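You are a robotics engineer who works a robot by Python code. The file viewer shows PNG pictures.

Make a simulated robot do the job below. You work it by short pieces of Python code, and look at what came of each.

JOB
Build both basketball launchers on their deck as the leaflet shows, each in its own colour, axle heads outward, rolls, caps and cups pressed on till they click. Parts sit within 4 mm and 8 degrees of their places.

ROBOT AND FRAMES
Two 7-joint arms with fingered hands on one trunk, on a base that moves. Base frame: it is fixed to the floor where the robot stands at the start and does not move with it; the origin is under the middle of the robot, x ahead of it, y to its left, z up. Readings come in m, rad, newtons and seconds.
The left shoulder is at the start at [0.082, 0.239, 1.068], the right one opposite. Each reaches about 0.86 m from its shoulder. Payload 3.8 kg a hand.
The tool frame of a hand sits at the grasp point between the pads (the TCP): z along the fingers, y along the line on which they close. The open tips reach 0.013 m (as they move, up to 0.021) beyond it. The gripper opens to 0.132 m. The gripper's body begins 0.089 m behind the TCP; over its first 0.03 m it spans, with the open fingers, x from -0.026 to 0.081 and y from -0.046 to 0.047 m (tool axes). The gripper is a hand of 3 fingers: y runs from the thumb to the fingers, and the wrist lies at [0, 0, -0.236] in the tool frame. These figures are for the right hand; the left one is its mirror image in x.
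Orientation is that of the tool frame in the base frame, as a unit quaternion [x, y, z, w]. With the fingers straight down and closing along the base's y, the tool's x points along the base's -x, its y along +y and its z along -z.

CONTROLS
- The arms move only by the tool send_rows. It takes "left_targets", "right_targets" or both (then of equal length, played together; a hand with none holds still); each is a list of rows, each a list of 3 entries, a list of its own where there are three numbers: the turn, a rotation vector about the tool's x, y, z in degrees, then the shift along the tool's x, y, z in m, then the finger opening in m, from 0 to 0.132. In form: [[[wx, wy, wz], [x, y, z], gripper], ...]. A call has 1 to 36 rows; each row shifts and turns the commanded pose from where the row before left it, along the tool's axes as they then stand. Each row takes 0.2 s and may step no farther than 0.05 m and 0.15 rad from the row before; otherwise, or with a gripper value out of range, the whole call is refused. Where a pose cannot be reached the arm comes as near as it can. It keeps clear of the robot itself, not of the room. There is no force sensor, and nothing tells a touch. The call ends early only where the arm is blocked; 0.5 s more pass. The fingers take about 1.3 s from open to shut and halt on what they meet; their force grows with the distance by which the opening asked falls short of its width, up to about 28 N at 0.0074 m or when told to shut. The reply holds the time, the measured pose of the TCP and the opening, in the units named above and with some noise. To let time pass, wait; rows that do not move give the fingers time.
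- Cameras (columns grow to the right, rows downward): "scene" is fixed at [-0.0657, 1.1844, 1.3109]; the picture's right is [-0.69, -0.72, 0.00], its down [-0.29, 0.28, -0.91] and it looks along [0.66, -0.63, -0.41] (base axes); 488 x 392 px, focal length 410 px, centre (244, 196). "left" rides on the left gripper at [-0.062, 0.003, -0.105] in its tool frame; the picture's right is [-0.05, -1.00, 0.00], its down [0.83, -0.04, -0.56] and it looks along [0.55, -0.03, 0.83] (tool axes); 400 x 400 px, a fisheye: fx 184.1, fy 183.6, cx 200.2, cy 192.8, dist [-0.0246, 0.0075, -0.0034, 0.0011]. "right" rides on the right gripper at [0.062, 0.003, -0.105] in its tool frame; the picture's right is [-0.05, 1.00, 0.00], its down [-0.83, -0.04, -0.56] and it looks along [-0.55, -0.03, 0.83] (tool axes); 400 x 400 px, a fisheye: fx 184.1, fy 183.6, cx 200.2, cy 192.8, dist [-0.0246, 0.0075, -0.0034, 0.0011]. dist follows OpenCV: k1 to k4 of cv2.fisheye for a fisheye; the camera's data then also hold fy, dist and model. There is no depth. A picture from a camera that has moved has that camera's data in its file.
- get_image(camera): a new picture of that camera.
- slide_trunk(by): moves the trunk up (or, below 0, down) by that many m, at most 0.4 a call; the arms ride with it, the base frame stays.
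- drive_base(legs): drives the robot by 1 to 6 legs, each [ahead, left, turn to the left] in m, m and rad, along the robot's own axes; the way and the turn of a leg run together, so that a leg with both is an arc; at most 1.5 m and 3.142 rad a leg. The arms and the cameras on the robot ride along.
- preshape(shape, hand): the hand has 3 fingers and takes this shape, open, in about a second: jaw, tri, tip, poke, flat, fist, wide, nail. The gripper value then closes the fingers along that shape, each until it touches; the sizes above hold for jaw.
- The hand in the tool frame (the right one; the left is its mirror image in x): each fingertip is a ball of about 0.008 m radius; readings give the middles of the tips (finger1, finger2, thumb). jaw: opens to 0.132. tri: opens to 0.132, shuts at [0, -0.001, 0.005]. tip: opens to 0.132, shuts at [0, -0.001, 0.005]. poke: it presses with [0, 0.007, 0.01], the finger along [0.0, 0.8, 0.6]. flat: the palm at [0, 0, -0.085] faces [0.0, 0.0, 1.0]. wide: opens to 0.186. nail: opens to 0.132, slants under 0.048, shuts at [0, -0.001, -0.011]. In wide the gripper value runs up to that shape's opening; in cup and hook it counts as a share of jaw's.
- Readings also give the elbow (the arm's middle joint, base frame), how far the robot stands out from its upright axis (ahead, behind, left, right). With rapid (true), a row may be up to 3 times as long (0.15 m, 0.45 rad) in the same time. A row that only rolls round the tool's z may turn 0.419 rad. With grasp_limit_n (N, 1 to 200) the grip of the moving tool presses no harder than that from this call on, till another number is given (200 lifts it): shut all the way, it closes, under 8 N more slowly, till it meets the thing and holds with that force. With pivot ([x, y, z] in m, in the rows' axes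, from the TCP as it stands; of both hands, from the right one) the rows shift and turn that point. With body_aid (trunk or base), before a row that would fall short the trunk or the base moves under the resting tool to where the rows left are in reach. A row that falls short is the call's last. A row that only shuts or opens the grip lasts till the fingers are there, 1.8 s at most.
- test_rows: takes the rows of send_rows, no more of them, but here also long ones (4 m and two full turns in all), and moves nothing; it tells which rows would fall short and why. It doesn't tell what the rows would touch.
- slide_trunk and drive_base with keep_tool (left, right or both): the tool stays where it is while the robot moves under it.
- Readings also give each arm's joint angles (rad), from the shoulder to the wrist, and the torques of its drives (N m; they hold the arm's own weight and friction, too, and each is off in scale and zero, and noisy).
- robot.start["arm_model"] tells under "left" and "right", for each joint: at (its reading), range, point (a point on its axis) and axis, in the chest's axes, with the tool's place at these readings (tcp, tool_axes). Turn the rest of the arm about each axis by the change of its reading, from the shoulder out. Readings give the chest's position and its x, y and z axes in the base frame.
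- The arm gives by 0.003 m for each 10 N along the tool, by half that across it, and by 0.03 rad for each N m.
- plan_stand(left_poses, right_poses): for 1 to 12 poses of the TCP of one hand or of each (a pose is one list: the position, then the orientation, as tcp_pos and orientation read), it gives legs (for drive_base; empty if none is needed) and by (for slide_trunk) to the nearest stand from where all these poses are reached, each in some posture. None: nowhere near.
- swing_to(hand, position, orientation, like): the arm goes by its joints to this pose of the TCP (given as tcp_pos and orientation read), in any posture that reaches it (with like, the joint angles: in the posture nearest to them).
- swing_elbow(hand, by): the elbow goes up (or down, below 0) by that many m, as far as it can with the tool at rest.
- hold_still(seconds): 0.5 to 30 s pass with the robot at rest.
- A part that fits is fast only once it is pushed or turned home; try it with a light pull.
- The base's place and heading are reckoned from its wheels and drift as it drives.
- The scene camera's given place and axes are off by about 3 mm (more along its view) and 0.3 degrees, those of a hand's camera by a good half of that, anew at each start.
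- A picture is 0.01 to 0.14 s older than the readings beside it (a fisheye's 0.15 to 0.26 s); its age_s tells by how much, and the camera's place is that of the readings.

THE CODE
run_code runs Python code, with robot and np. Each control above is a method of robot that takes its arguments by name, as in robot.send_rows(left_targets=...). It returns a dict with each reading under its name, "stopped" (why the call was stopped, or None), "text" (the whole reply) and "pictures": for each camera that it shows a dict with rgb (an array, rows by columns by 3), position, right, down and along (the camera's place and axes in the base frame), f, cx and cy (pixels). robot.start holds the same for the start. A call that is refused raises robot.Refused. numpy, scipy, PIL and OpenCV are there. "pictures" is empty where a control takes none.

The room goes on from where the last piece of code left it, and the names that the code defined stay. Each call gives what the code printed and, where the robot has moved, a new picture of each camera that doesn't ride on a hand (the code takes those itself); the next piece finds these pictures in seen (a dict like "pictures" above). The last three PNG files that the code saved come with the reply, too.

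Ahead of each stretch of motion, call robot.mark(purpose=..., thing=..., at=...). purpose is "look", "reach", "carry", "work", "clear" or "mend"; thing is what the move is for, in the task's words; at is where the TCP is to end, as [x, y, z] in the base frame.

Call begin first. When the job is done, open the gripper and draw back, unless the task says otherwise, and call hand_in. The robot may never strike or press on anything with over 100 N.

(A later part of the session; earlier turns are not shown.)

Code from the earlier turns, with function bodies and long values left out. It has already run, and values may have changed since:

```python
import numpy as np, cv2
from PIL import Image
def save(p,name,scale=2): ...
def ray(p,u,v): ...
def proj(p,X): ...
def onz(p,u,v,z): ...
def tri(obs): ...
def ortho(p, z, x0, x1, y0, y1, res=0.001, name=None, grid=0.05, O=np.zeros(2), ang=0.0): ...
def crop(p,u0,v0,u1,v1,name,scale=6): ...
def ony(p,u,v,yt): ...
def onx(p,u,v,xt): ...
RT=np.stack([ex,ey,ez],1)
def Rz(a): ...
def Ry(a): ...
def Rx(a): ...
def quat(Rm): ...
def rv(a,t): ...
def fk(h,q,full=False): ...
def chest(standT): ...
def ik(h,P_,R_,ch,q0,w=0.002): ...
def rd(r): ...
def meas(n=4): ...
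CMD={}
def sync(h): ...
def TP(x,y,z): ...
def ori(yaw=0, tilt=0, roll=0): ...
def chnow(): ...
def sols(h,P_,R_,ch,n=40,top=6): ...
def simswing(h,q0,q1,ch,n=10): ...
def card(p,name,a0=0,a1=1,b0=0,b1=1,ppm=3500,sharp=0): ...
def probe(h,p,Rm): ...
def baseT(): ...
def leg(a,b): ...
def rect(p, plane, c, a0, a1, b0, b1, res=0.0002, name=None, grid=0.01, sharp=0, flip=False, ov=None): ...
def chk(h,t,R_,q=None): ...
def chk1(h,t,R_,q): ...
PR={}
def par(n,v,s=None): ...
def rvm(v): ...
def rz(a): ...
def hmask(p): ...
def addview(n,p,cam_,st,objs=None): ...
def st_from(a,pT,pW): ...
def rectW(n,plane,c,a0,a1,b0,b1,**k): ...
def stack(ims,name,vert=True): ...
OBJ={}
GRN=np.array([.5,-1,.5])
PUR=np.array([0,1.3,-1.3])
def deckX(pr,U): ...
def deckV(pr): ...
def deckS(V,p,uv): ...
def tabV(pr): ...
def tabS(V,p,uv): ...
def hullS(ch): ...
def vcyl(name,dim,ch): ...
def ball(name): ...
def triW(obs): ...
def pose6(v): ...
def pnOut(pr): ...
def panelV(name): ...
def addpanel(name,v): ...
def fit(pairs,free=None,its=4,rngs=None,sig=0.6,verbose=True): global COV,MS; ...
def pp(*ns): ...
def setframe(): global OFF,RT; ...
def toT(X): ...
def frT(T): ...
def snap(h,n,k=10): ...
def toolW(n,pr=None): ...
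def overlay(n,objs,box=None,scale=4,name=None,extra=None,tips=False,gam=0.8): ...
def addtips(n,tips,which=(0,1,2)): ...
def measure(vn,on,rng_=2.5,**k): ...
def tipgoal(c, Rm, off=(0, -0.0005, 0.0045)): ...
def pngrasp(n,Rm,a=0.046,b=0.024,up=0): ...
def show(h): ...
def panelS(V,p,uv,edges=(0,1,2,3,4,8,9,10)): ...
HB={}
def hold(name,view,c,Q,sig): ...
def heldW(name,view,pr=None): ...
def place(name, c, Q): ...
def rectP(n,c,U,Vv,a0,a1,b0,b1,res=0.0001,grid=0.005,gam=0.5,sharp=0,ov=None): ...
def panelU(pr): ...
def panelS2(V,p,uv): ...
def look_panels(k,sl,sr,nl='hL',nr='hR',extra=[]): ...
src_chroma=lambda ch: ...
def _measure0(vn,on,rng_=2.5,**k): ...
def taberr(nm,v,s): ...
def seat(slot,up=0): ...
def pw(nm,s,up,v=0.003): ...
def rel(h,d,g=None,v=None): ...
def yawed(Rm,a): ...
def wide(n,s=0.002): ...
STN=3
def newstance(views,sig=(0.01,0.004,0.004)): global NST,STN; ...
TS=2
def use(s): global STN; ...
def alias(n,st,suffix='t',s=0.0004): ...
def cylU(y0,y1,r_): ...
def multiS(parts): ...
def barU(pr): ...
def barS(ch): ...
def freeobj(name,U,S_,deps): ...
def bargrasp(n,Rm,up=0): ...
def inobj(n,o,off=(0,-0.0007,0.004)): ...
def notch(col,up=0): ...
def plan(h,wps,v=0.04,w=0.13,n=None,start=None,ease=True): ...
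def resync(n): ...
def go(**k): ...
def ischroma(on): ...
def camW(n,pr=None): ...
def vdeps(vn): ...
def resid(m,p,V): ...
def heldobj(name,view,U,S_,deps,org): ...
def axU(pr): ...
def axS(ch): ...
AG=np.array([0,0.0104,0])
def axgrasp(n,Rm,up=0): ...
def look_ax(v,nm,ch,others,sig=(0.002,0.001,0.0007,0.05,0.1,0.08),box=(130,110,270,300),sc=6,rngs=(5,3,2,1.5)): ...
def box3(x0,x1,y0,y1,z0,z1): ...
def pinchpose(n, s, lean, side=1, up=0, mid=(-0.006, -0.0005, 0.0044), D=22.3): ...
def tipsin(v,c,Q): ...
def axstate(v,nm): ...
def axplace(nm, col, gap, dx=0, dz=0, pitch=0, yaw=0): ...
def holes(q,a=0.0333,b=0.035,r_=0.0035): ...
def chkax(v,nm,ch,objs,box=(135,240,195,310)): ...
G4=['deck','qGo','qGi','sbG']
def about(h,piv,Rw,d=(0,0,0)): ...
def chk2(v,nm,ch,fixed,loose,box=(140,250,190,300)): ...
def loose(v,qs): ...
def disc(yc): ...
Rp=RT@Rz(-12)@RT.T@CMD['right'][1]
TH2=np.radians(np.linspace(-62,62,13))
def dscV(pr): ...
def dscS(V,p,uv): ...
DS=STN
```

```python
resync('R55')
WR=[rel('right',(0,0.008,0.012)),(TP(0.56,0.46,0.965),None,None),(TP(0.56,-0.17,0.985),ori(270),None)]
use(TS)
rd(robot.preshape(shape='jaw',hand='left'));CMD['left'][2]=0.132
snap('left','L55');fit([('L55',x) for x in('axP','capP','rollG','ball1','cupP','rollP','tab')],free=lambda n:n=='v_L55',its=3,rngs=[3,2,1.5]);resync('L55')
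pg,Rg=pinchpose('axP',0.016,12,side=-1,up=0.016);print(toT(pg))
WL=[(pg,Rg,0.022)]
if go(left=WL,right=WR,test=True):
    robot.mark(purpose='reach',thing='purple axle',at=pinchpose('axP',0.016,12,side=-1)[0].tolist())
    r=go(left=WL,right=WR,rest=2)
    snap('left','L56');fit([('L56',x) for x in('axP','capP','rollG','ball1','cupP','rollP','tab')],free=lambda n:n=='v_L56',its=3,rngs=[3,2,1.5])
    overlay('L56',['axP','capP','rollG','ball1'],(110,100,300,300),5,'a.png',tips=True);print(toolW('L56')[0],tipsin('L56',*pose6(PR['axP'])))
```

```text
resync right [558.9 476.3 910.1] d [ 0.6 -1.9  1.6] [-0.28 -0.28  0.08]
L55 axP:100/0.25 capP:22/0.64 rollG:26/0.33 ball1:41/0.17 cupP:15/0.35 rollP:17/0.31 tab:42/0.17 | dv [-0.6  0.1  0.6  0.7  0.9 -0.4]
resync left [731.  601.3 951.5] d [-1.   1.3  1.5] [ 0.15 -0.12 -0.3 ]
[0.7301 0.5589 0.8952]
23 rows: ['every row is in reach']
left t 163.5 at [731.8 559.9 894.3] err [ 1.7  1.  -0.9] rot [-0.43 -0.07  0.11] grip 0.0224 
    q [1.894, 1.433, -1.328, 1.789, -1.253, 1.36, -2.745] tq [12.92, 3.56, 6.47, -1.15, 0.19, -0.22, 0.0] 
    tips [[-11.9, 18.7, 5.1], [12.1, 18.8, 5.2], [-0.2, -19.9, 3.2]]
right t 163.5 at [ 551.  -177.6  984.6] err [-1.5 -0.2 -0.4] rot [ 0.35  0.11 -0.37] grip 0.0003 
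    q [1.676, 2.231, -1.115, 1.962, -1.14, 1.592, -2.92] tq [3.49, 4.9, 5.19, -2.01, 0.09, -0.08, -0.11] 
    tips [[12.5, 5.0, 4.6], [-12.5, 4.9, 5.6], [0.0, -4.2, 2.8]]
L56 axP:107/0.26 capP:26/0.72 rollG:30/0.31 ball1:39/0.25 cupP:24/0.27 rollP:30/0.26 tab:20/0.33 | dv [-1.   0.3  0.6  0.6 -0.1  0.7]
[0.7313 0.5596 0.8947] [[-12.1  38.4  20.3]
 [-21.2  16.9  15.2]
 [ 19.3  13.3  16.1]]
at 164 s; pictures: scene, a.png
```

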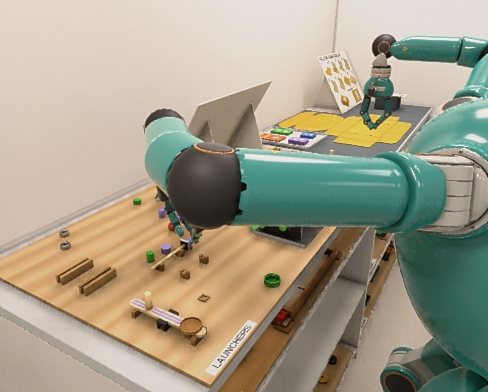

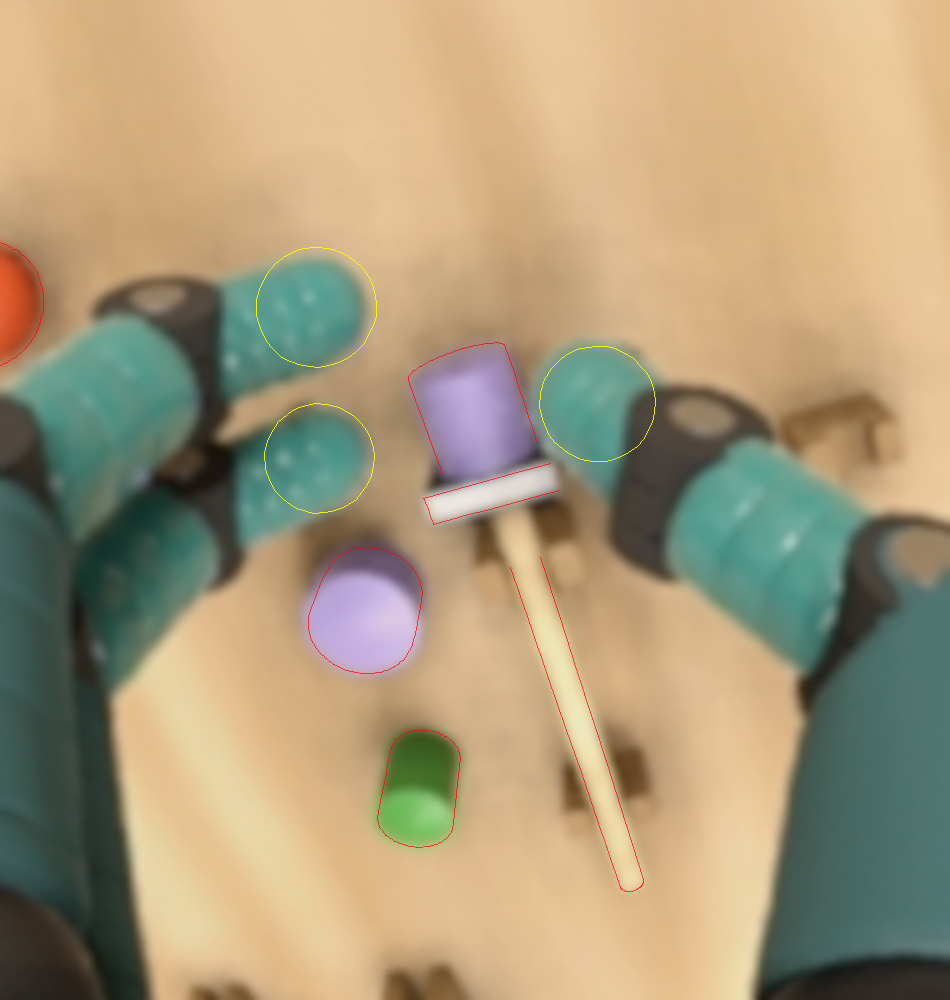

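```python
resync('L56')
pg,Rg=pinchpose('axP',0.0165,12,side=-1,up=0.0,D=24.3)
r=go(left=[(pg,Rg,0.022)],v=0.006,rest=1,quiet=True)
snap('left','L57');fit([('L57',x) for x in('axP','capP','rollG','ball1')],free=lambda n:n=='v_L57',its=3,rngs=[3,2,1.5]);T=tipsin('L57',*pose6(PR['axP']));print(T)
m=(T[1]+T[2])/2;print(m)
if abs(m[0])<1.3 and abs(m[1]-16.5)<1.6 and abs(m[2])<1.3:
    r=go(grip={'left':0.007},grasp_limit_n=5,rest=3)
    snap('left','L58');fit([('L58',x) for x in('capP','rollG','ball1')],free=lambda n:n=='v_L58',its=3,rngs=[3,2,1.5])
    c,Q=pose6(PR['axP']);hold('haP','L58',c+Q@AG,Q,[0.002]*3+[0.05]*3)
    o=look_ax('L58','haP',PUR,[],box=(110,110,290,320),sc=5);axstate('L58','haP')
```

```text
resync left [731.3 559.6 894.7] d [ 1.2  0.7 -0.5] [-0.38 -0.15  0.2 ]
L57 axP:112/0.22 capP:26/0.86 rollG:30/0.16 ball1:35/0.22 | dv [-0.2 -0.5 -0.6 -0.5  0.5 -0.6]
[[-10.2  40.3   3.8]
 [-20.1  18.9  -1. ]
 [ 20.2  14.1  -0.2]]
[ 0.05 16.5  -0.6 ]
left t 166.3 at [730.4 559.1 879.5] err [0.5 0.6 0.3] rot [0.25 0.35 0.27] grip 0.0114 
    q [1.869, 1.419, -1.337, 1.798, -1.279, 1.34, -2.766] tq [13.11, 4.16, 6.48, -0.95, 0.2, -0.2, 0.0] 
    tips [[-11.7, 10.6, 3.8], [12.7, 13.5, 5.1], [0.2, -12.9, 2.4]]
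L58 capP:26/0.85 rollG:30/0.17 ball1:34/0.22 | dv [-0.7 -0.5 -0.4 -1.1  0.3  0.7]
L58 haP@L58:89/0.21 | dv [-0.7 -0.5 -0.4 -1.1  0.3  0.7]
haP [  12.    -1.2    2.4   10.7 -142.7   23.4] +- [ 0.6  0.2  0.7  6.  59.6  4. ]
washer [732.9 579.8 873.9] tip [730.6 676.7 874.5] pitch -0.3 yaw -88.6
[[0.1, 36.6, 4.2], [-13.7, 16.5, 0.4], [15.6, 15.9, -1.1]]
at 166 s; pictures: scene, a.png
```

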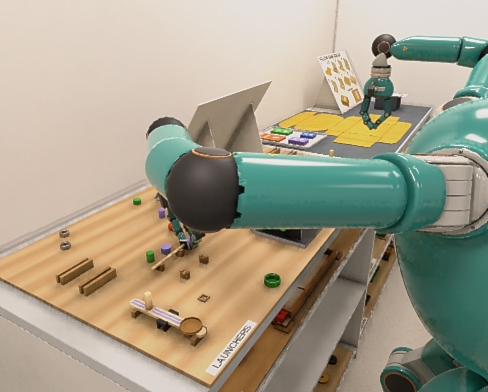

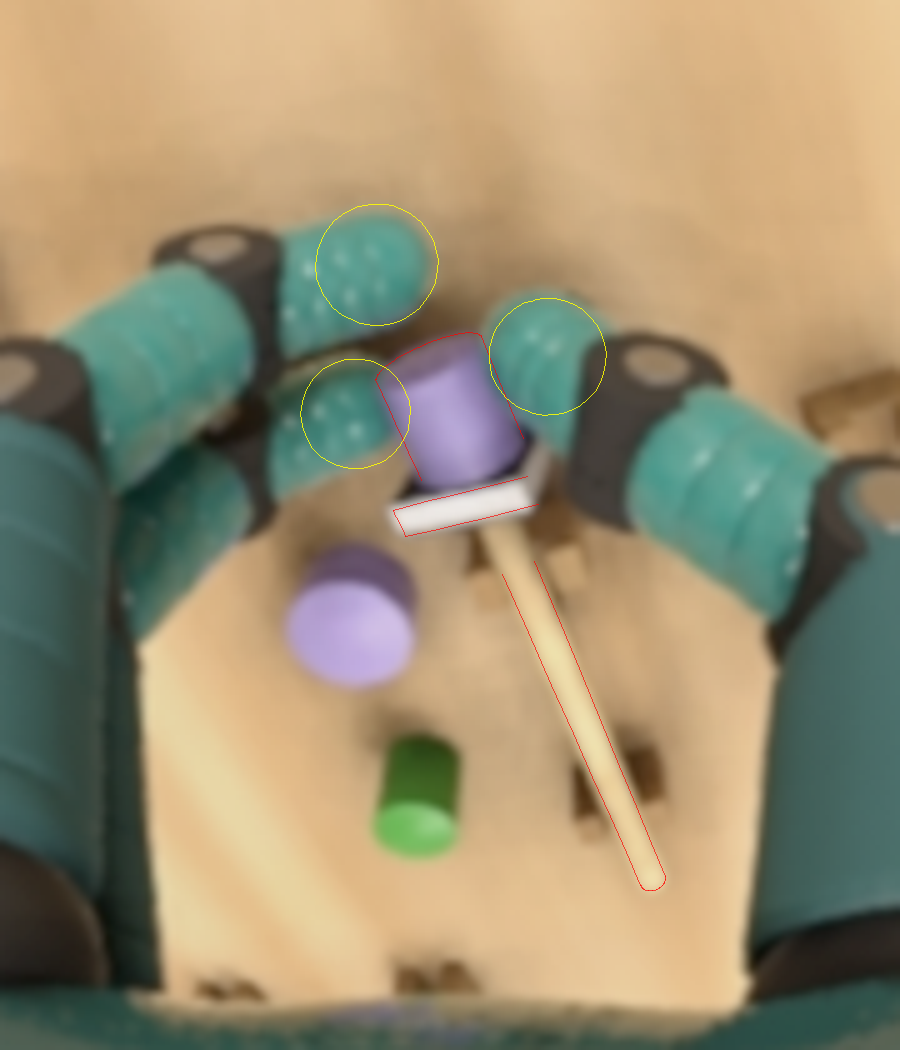

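```python
robot.mark(purpose='carry',thing='purple axle',at=TP(0.568,0.016,0.908).tolist())
r=go(left=[rel('left',(0,0,0.012)),rel('left',(-0.02,-0.03,0.062))],v=0.015,rest=2)
snap('left','L59');PR['haP'][4]=-0.3
o=look_ax('L59','haP',PUR,['capP','rollG','ball1'],box=(110,110,290,320),sc=5,rngs=(4,3,2,1.5));axstate('L59','haP')
ims=[np.array(overlay(v,[],(150,150,270,300),5)) for v in('L58','L59')]
Image.fromarray(np.hstack(ims)).save('b.png')
```

```text
left t 168.2 at [709.8 527.3 940. ] err [-0.1 -1.1 -1.2] rot [0.19 0.2  0.29] grip 0.0114 
    q [1.988, 1.415, -1.293, 1.862, -1.213, 1.442, -2.644] tq [13.58, 2.76, 6.47, -1.8, 0.25, -0.09, 0.06] 
    tips [[-11.7, 10.6, 3.8], [12.7, 13.5, 5.1], [0.2, -12.9, 2.4]]
L59 capP:24/0.50 rollG:26/0.26 ball1:4/0.98 | dv [-0.2  0.2 -0.1  0.   0.2  0.4]
L59 haP@L59:89/0.24 | dv [-0.2  0.2 -0.1  0.   0.2  0.4]
haP [  12.    -0.9    2.4   25.2 -273.7   30. ] +- [ 0.6  0.2  0.7  5.9 46.   4.4]
washer [713.  549.4 935.1] tip [709.9 646.3 934.7] pitch 0.3 yaw -88.1
[[1.1, 36.5, 3.8], [-13.2, 16.5, 2.1], [15.7, 15.7, -3.2]]
at 168 s; pictures: scene, a.png, b.png
```

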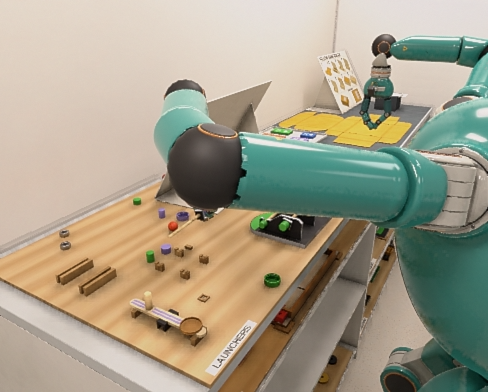

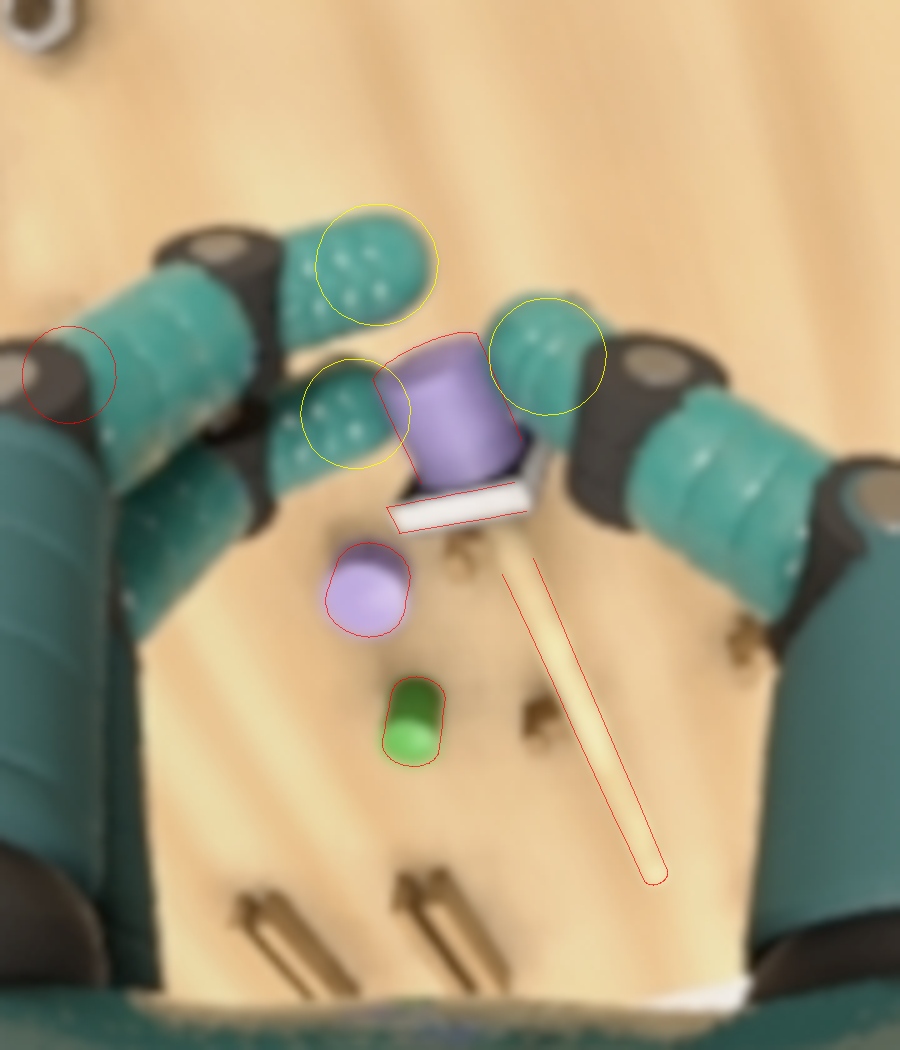

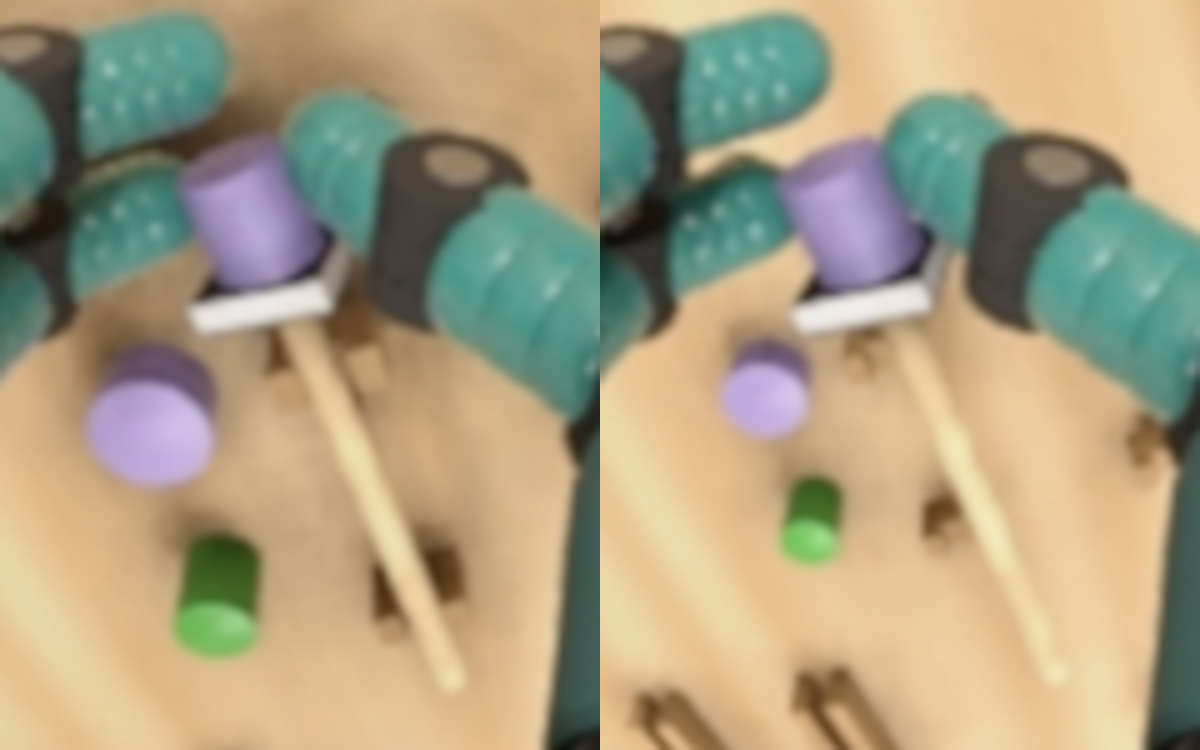

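```python
resync('L59');use(DS)
def minrot(a,b):
    a=a/np.linalg.norm(a);b=b/np.linalg.norm(b);x=np.cross(a,b);s=np.linalg.norm(x)
    return rvm(x/s*np.arctan2(s,a@b)) if s>1e-9 else np.eye(3)
def axplace(h,nm,tip,hd):
    # tool pose that puts the held axle's tip at tip with its head along hd
    Qt=HB[nm]@rvm(PR[nm][3:]);dt=Qt[:,1];tt=PR[nm][:3]-dt*(AG[1]+PR['ax'][0])
    R0_=RT.T@CMD[h][1];Rm=minrot(R0_@dt,np.array(hd,float))@R0_
    return frT(np.array(tip)-Rm@tt),RT@Rm
hp=holes('qPo')[1].mean(0);print(hp,holes('qPi')[1].mean(0))
pg,Rg=axplace('left','haP',hp+[0,-0.014,0.001],(0,-1,0));print(toT(pg))
W=[(TP(0.66,0.40,0.955),None,None),(TP(0.58,0.06,0.952),Rg,None),(pg+RT@[0,-0.003,0.025],Rg,None),(pg,Rg,None,0.012)]
P4=['deck','dsc','qPo','qPi','sbP']
if go(left=W,test=True):
    r=go(left=W,rest=3)
    snap('left','L60')
    overlay('L60',P4,(120,130,300,320),6,'a.png')
```

```text
resync left [709.3 528.4 939.9] d [-0.6 -0.  -1.3] [0.28 0.21 0.3 ]
[0.5678 0.1452 0.9032] [0.5678 0.2208 0.9031]
[0.5634 0.0134 0.9088]
20 rows: ['every row is in reach']
left t 172.5 at [562.7  12.3 910.3] err [-0.7 -1.1  1.5] rot [-0.36 -0.06 -0.23] grip 0.0096 
    q [2.367, -0.065, -1.354, 1.049, -1.335, 1.328, -1.993] tq [14.62, 6.68, 5.41, -1.6, 0.08, -0.18, -0.02] 
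    tips [[-12.1, 9.9, 3.7], [12.3, 13.8, 5.5], [-0.3, -12.7, 3.3]]
at 173 s; pictures: scene, a.png
```

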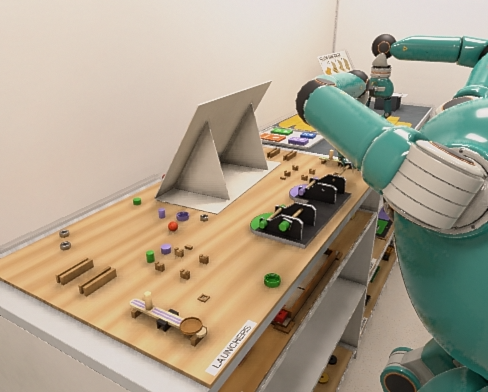

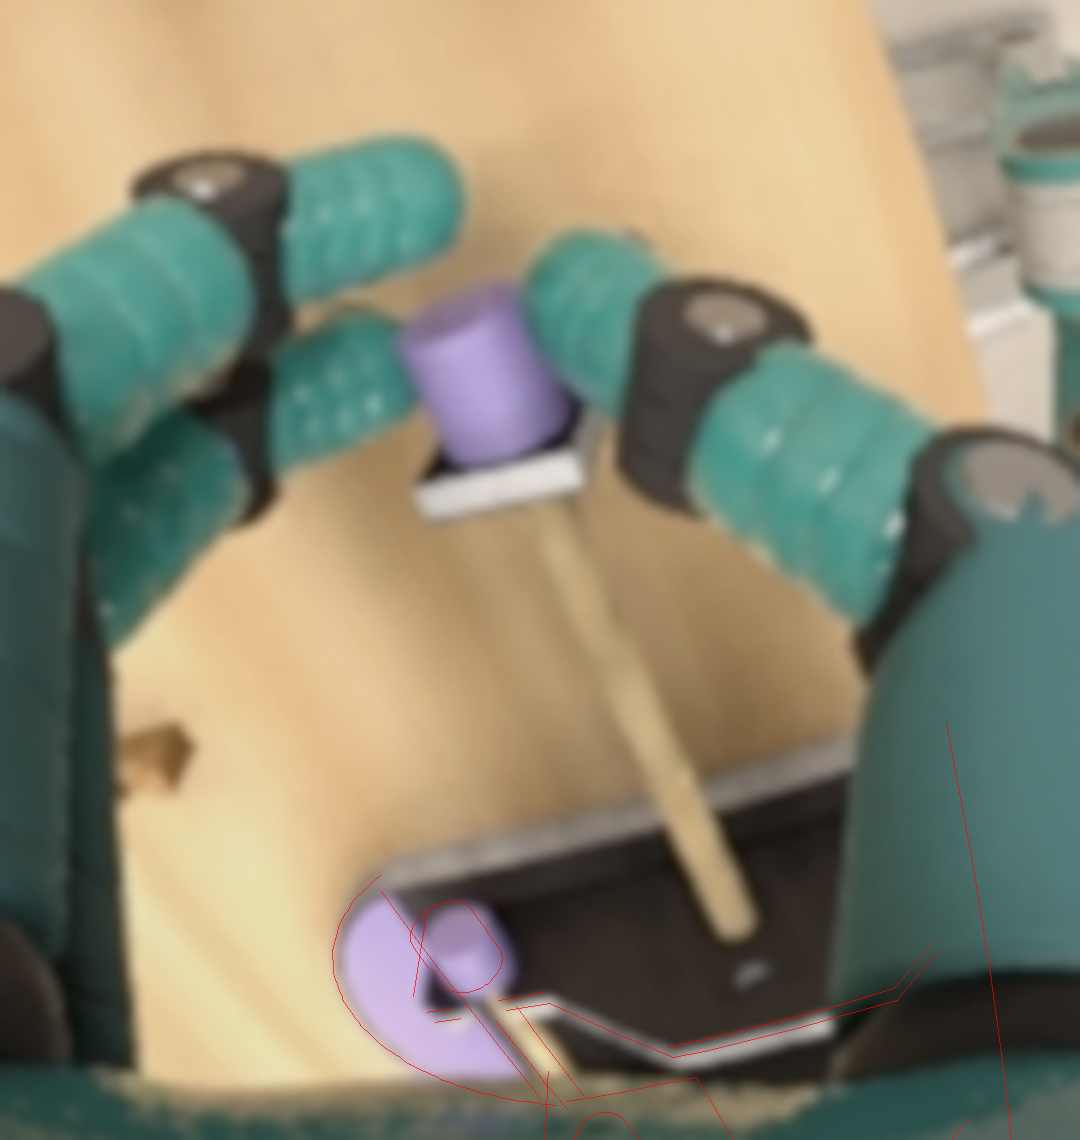

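```python
snap('scene','S60')
for v in('R54','R55'): PR['v_'+v][:]=0
fit([(v,x) for v in('R54','R55') for x in('deck','dsc')]+[('L60',x) for x in P4],free=lambda n:n in('st%d'%DS,'v_R54','v_R55','v_L60'),its=5,rngs=[4,3,3,2,1.5]);setframe();print(PR['st%d'%DS])
o=look_ax('L60','haP',PUR,[],rngs=(3,2,1.5));axstate('L60','haP')
overlay('L60',P4+[o],(120,130,300,320),6,'a.png')
overlay('L60',['qPo',o],(220,265,265,310),20,'b.png',extra=holes('qPo'))
```

```text
R54 deck:15/0.12 dsc:8/0.14 | dv [-0.1  0.3 -0.4  0.7  0.5  0.1]
R55 deck:14/0.16 dsc:5/0.11 | dv [-0.1 -0.1  0.1 -0.1  0.  -0.2]
L60 deck:7/0.14 dsc:9/0.11 qPo:30/0.37 sbP:26/0.41 | dv [ 0.2 -0.2 -0.4 -0.6 -0.3 -0.1]
[ 0.2722  0.0025 -0.0122]
L60 haP@L60:85/0.34 | dv [ 0.2 -0.2 -0.4 -0.6 -0.3 -0.1]
haP [  11.7   -1.     2.5   25.8 -257.6   45.5] +- [ 0.6  0.2  0.7  6.  47.   4.9]
washer [568.5  30.3 905. ] tip [567.3 127.3 904.4] pitch 0.3 yaw -89.3
[[2.0, 36.3, 3.6], [-13.5, 17.0, 1.7], [15.4, 15.9, -3.7]]
at 173 s; pictures: a.png, b.png
```

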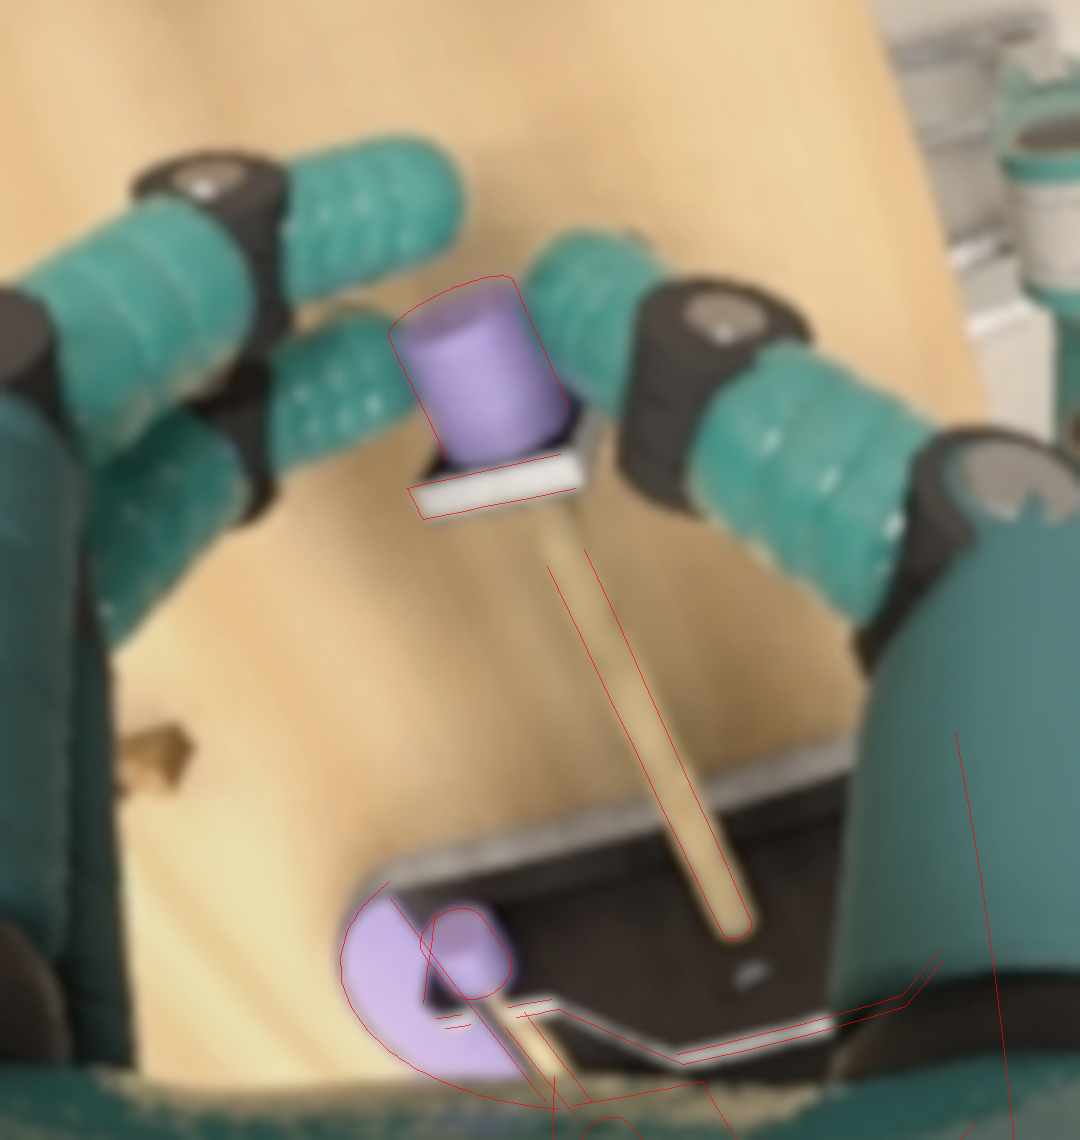

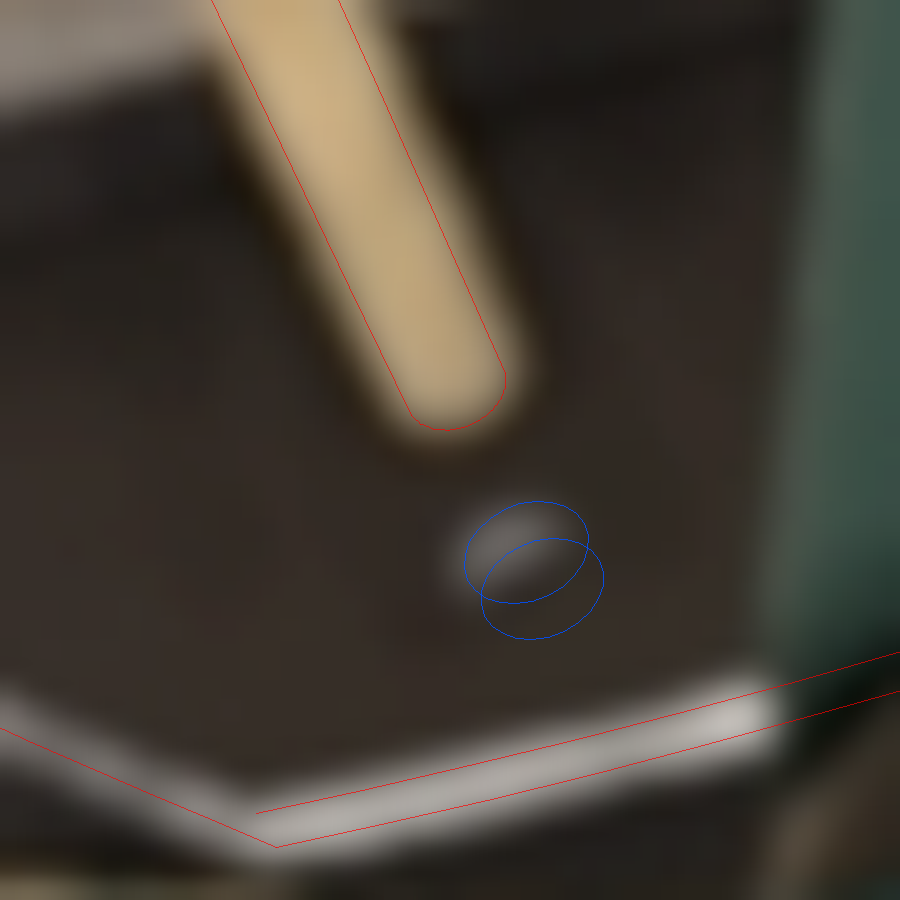

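```python
resync('L60')
pg,Rg=axplace('left','haP',[0.5681,0.1408,0.9038],(0.004,-1,0));print(toT(pg)-toT(CMD['left'][0]))
robot.mark(purpose='work',thing='purple axle through the panel holes',at=TP(0.564,0.115,0.908).tolist())
r=go(left=[(pg,Rg,None)],n=3,rest=2)
def chkP(v,fixed=P4,lo=[],refit=True,box=(220,255,265,300)):
    snap('left',v)
    fit([(v,x) for x in fixed],free=lambda n:n=='v_'+v,its=3,rngs=[3,2,1.5])
    loose(v,lo)
    o=look_ax(v,'haP',PUR,[],rngs=(3,2,1.5),sig=(0.0003,0.0003,0.0003,0.05,0.1,0.08)) if refit else heldobj('haP',v,axU,axS(PUR),['ax','cb'],AG)
    axstate(v,'haP')
    overlay(v,P4+[o],(120,130,300,320),6,'a.png')
    overlay(v,['qPo','qPi',o],box,20,'b.png',extra=holes('qPo')[1:]+holes('qPi')[1:])
chkP('L61',refit=False)
```

```text
resync left [564.4   9.8 909.8] d [-0.3 -1.8  0.9] [-0.4  -0.16 -0.31]
[-0.0002  0.0135 -0.0013]
left t 173.6 at [564.9  24.3 909.3] err [0.6 1.  0.9] rot [ 0.07  0.07 -0.09] grip 0.0096 
    q [2.388, -0.009, -1.388, 1.127, -1.297, 1.307, -1.979] tq [14.42, 6.23, 5.84, -1.99, 0.11, -0.11, -0.03] 
    tips [[-12.1, 9.9, 3.7], [12.3, 13.8, 5.5], [-0.3, -12.7, 3.3]]
L61 deck:10/0.15 dsc:13/0.19 qPo:40/0.21 sbP:32/0.36 | dv [-0.2 -0.4 -0.9 -1.4  0.4  0.4]
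washer [568.7  44.3 903.6] tip [568.4 141.3 903.6] pitch -0.0 yaw -89.8
[[2.0, 36.3, 3.6], [-13.5, 17.0, 1.7], [15.4, 15.9, -3.7]]
at 174 s; pictures: scene, a.png, b.png
```

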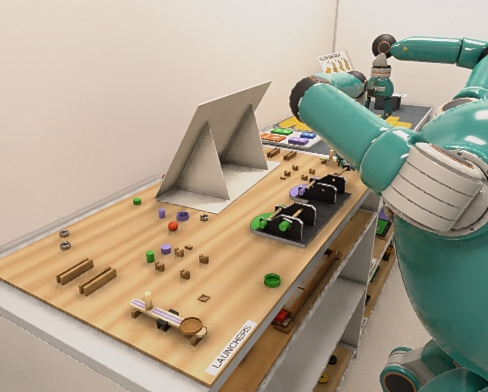

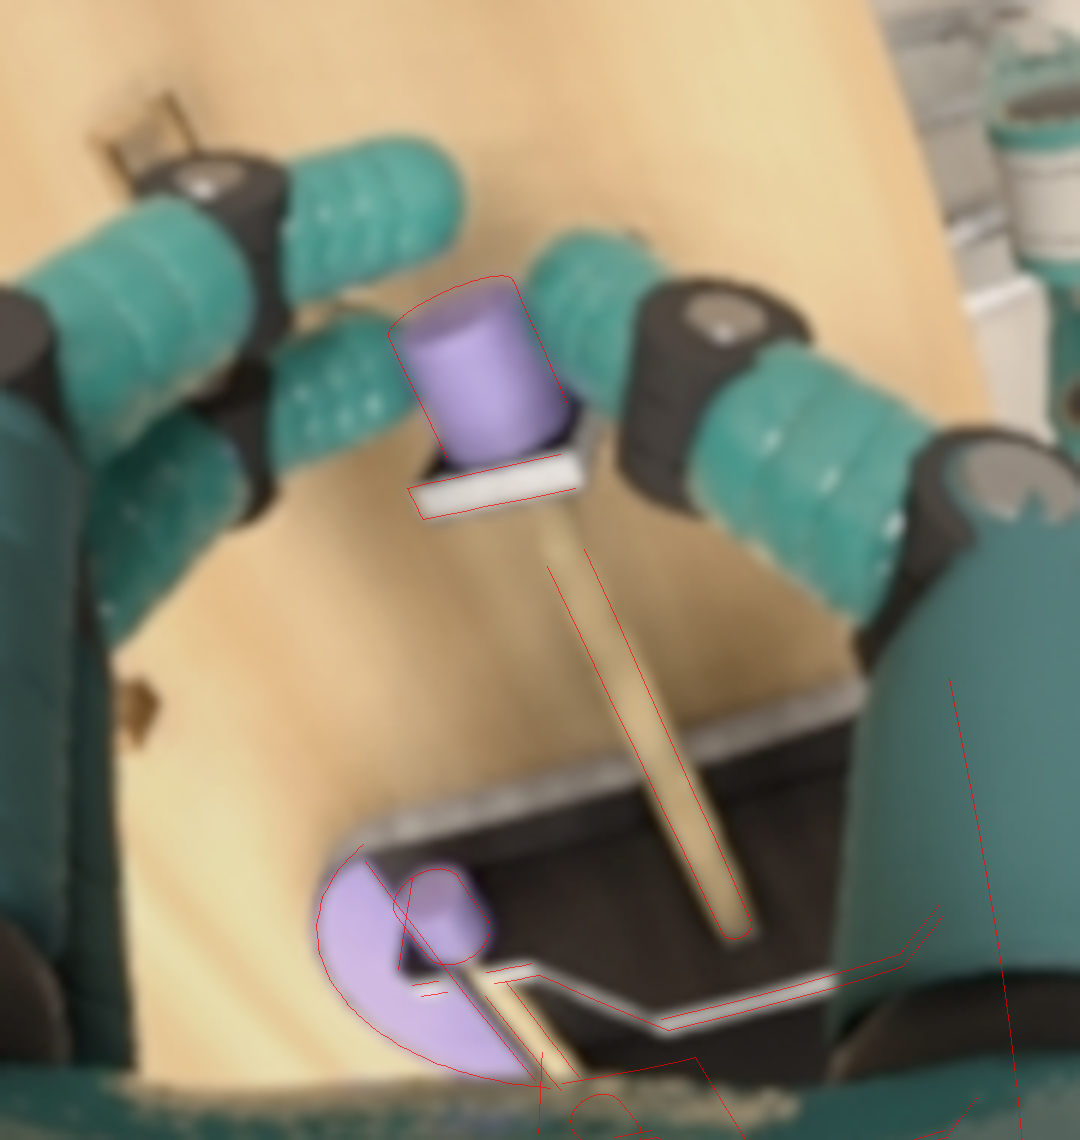

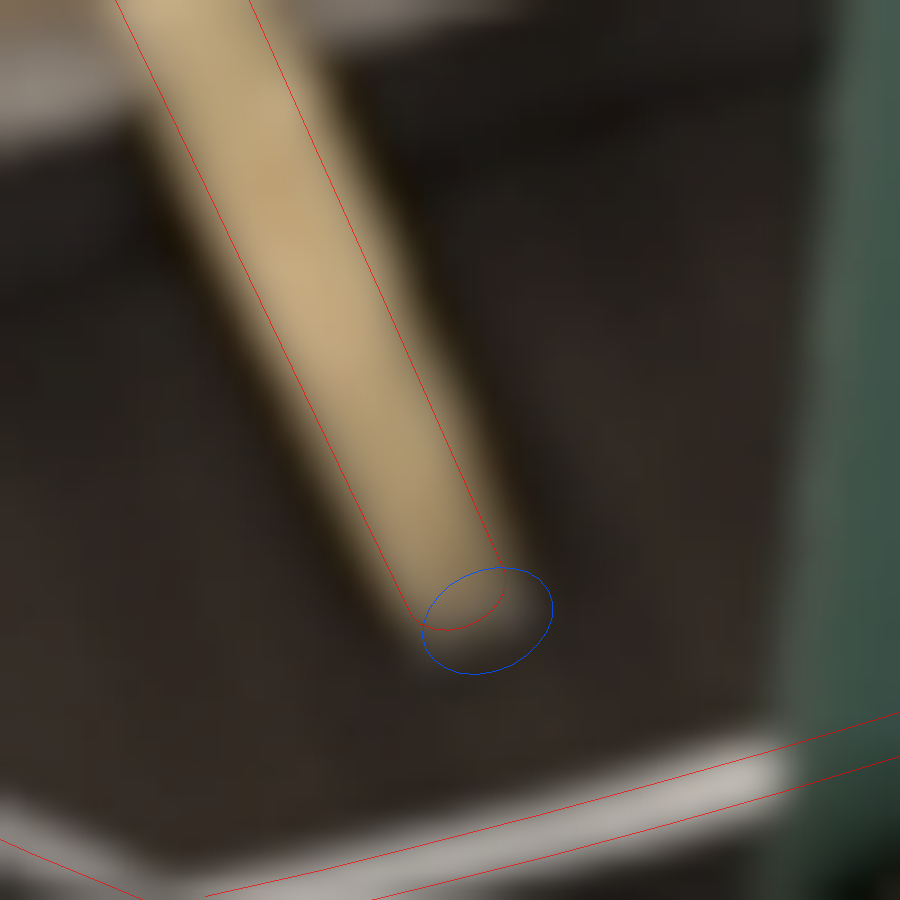

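```python
resync('L61')
r=go(left=[rel('left',(-0.0004,0.001,0.0002)),rel('left',(-0.0004,0.009,0.0002))],n=3,rest=2)
chkP('L62',fixed=['deck','dsc','sbP'],lo=['qPo'],refit=False)
```

```text
resync left [564.4  23.8 908.3] d [ 0.2  0.5 -0.2] [ 0.01  0.15 -0.05]
left t 174.7 at [563.2  33.5 907.6] err [-0.8  0.7 -0.9] rot [ 0.07 -0.08 -0.04] grip 0.0096 
    q [2.382, 0.021, -1.389, 1.18, -1.302, 1.3, -1.958] tq [14.83, 6.4, 5.72, -2.06, 0.09, -0.15, -0.05] 
    tips [[-12.1, 9.9, 3.7], [12.3, 13.8, 5.5], [-0.3, -12.7, 3.3]]
L62 deck:14/0.09 dsc:17/0.27 sbP:35/0.46 | dv [ 0.5 -0.4 -0.6 -1.   0.  -0.5]
qPo [535.1 147.2 868.7 -54.2  -1.7   1.5] +- [ 0.3  0.6  0.4 18.9  4.5  6.8]
washer [568.3  53.3 903. ] tip [568.  150.2 903.1] pitch -0.1 yaw -89.9
[[2.0, 36.3, 3.6], [-13.5, 17.0, 1.7], [15.4, 15.9, -3.7]]
at 175 s; pictures: scene, a.png, b.png
```

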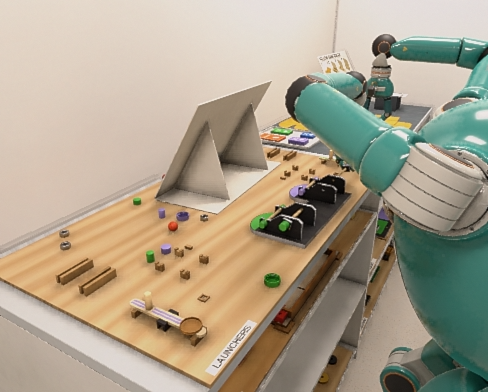

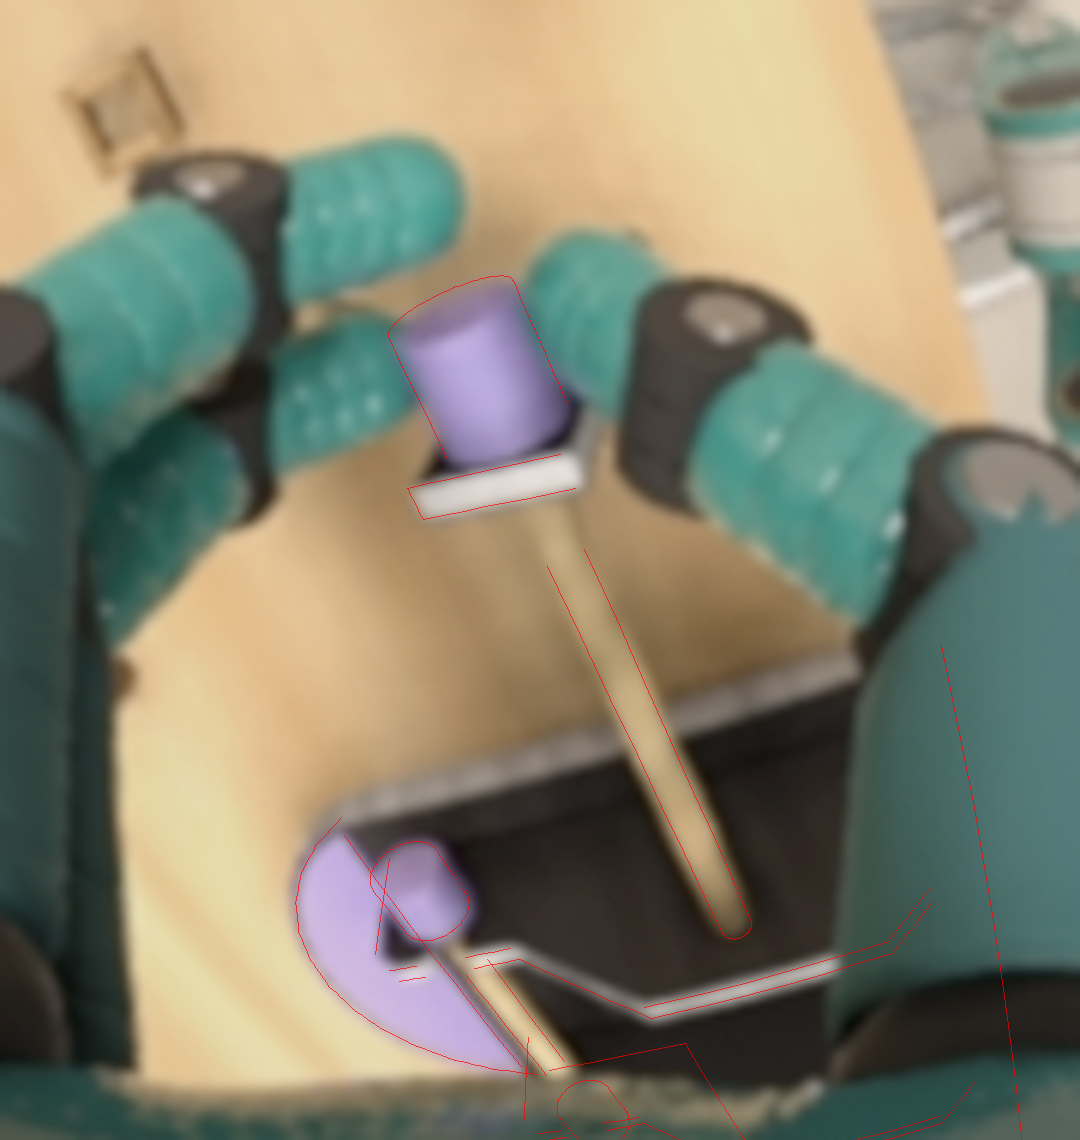

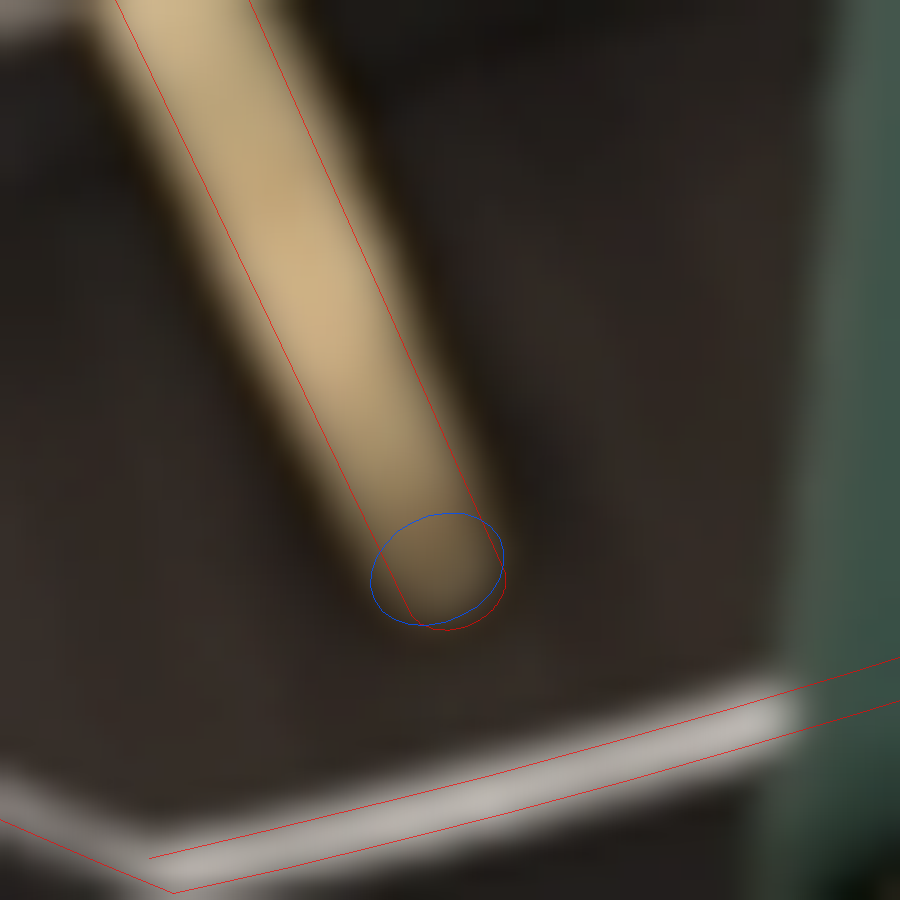

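```python
r=go(left=[rel('left',(0,0.008,0.0007))],n=3,rest=1,quiet=True)
chkP('L63',fixed=['deck','dsc','sbP'],lo=['qPo'],refit=False)
if abs(PR['qPo'][3])<0.125:
    r=go(left=[rel('left',(0,0.056,0.0004))],v=0.011,rest=2)
    chkP('L64',fixed=['deck','dsc','sbP','qPi'],lo=['qPo'],refit=True)
```

```text
L63 deck:15/0.15 dsc:21/0.29 sbP:37/0.42 | dv [-0.1 -1.  -1.5 -2.8  0.9  0.3]
qPo [535.4 147.4 869.  -61.9  -2.2   2.7] +- [ 0.3  0.6  0.4 17.8  4.4  6.5]
washer [568.3  60.6 903.8] tip [568.  157.5 903.6] pitch 0.1 yaw -89.8
[[2.0, 36.3, 3.6], [-13.5, 17.0, 1.7], [15.4, 15.9, -3.7]]
left t 177.5 at [564.8  96.5 909.3] err [ 0.8 -0.2 -0.3] rot [ 0.07 -0.08 -0.04] grip 0.0095 
    q [2.342, 0.236, -1.398, 1.503, -1.332, 1.272, -1.854] tq [15.33, 5.02, 6.53, -1.75, 0.13, -0.14, -0.04] 
    tips [[-12.1, 9.9, 3.7], [12.3, 13.8, 5.5], [-0.3, -12.7, 3.3]]
L64 deck:26/0.06 dsc:25/0.20 sbP:50/0.69 qPi:41/0.38 | dv [-0.2 -0.5 -0.6 -1.3  0.9 -0. ]
qPo [535.  147.2 868.7 -94.2  -2.1   3.6] +- [ 0.3  0.6  0.4 13.4  4.5  5. ]
L64 haP@L64:80/0.34 | dv [-0.2 -0.5 -0.6 -1.3  0.9 -0. ]
haP [  11.8   -1.     2.3    7.  -240.6   45.9] +- [ 0.2  0.2  0.2  4.5 53.2  3.4]
washer [567.9 117.7 904.8] tip [567.9 214.6 906.6] pitch -1.1 yaw -90.0
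[[2.0, 36.4, 4.0], [-13.5, 17.2, 1.4], [15.5, 16.1, -3.4]]
at 178 s; pictures: scene, a.png, b.png
```

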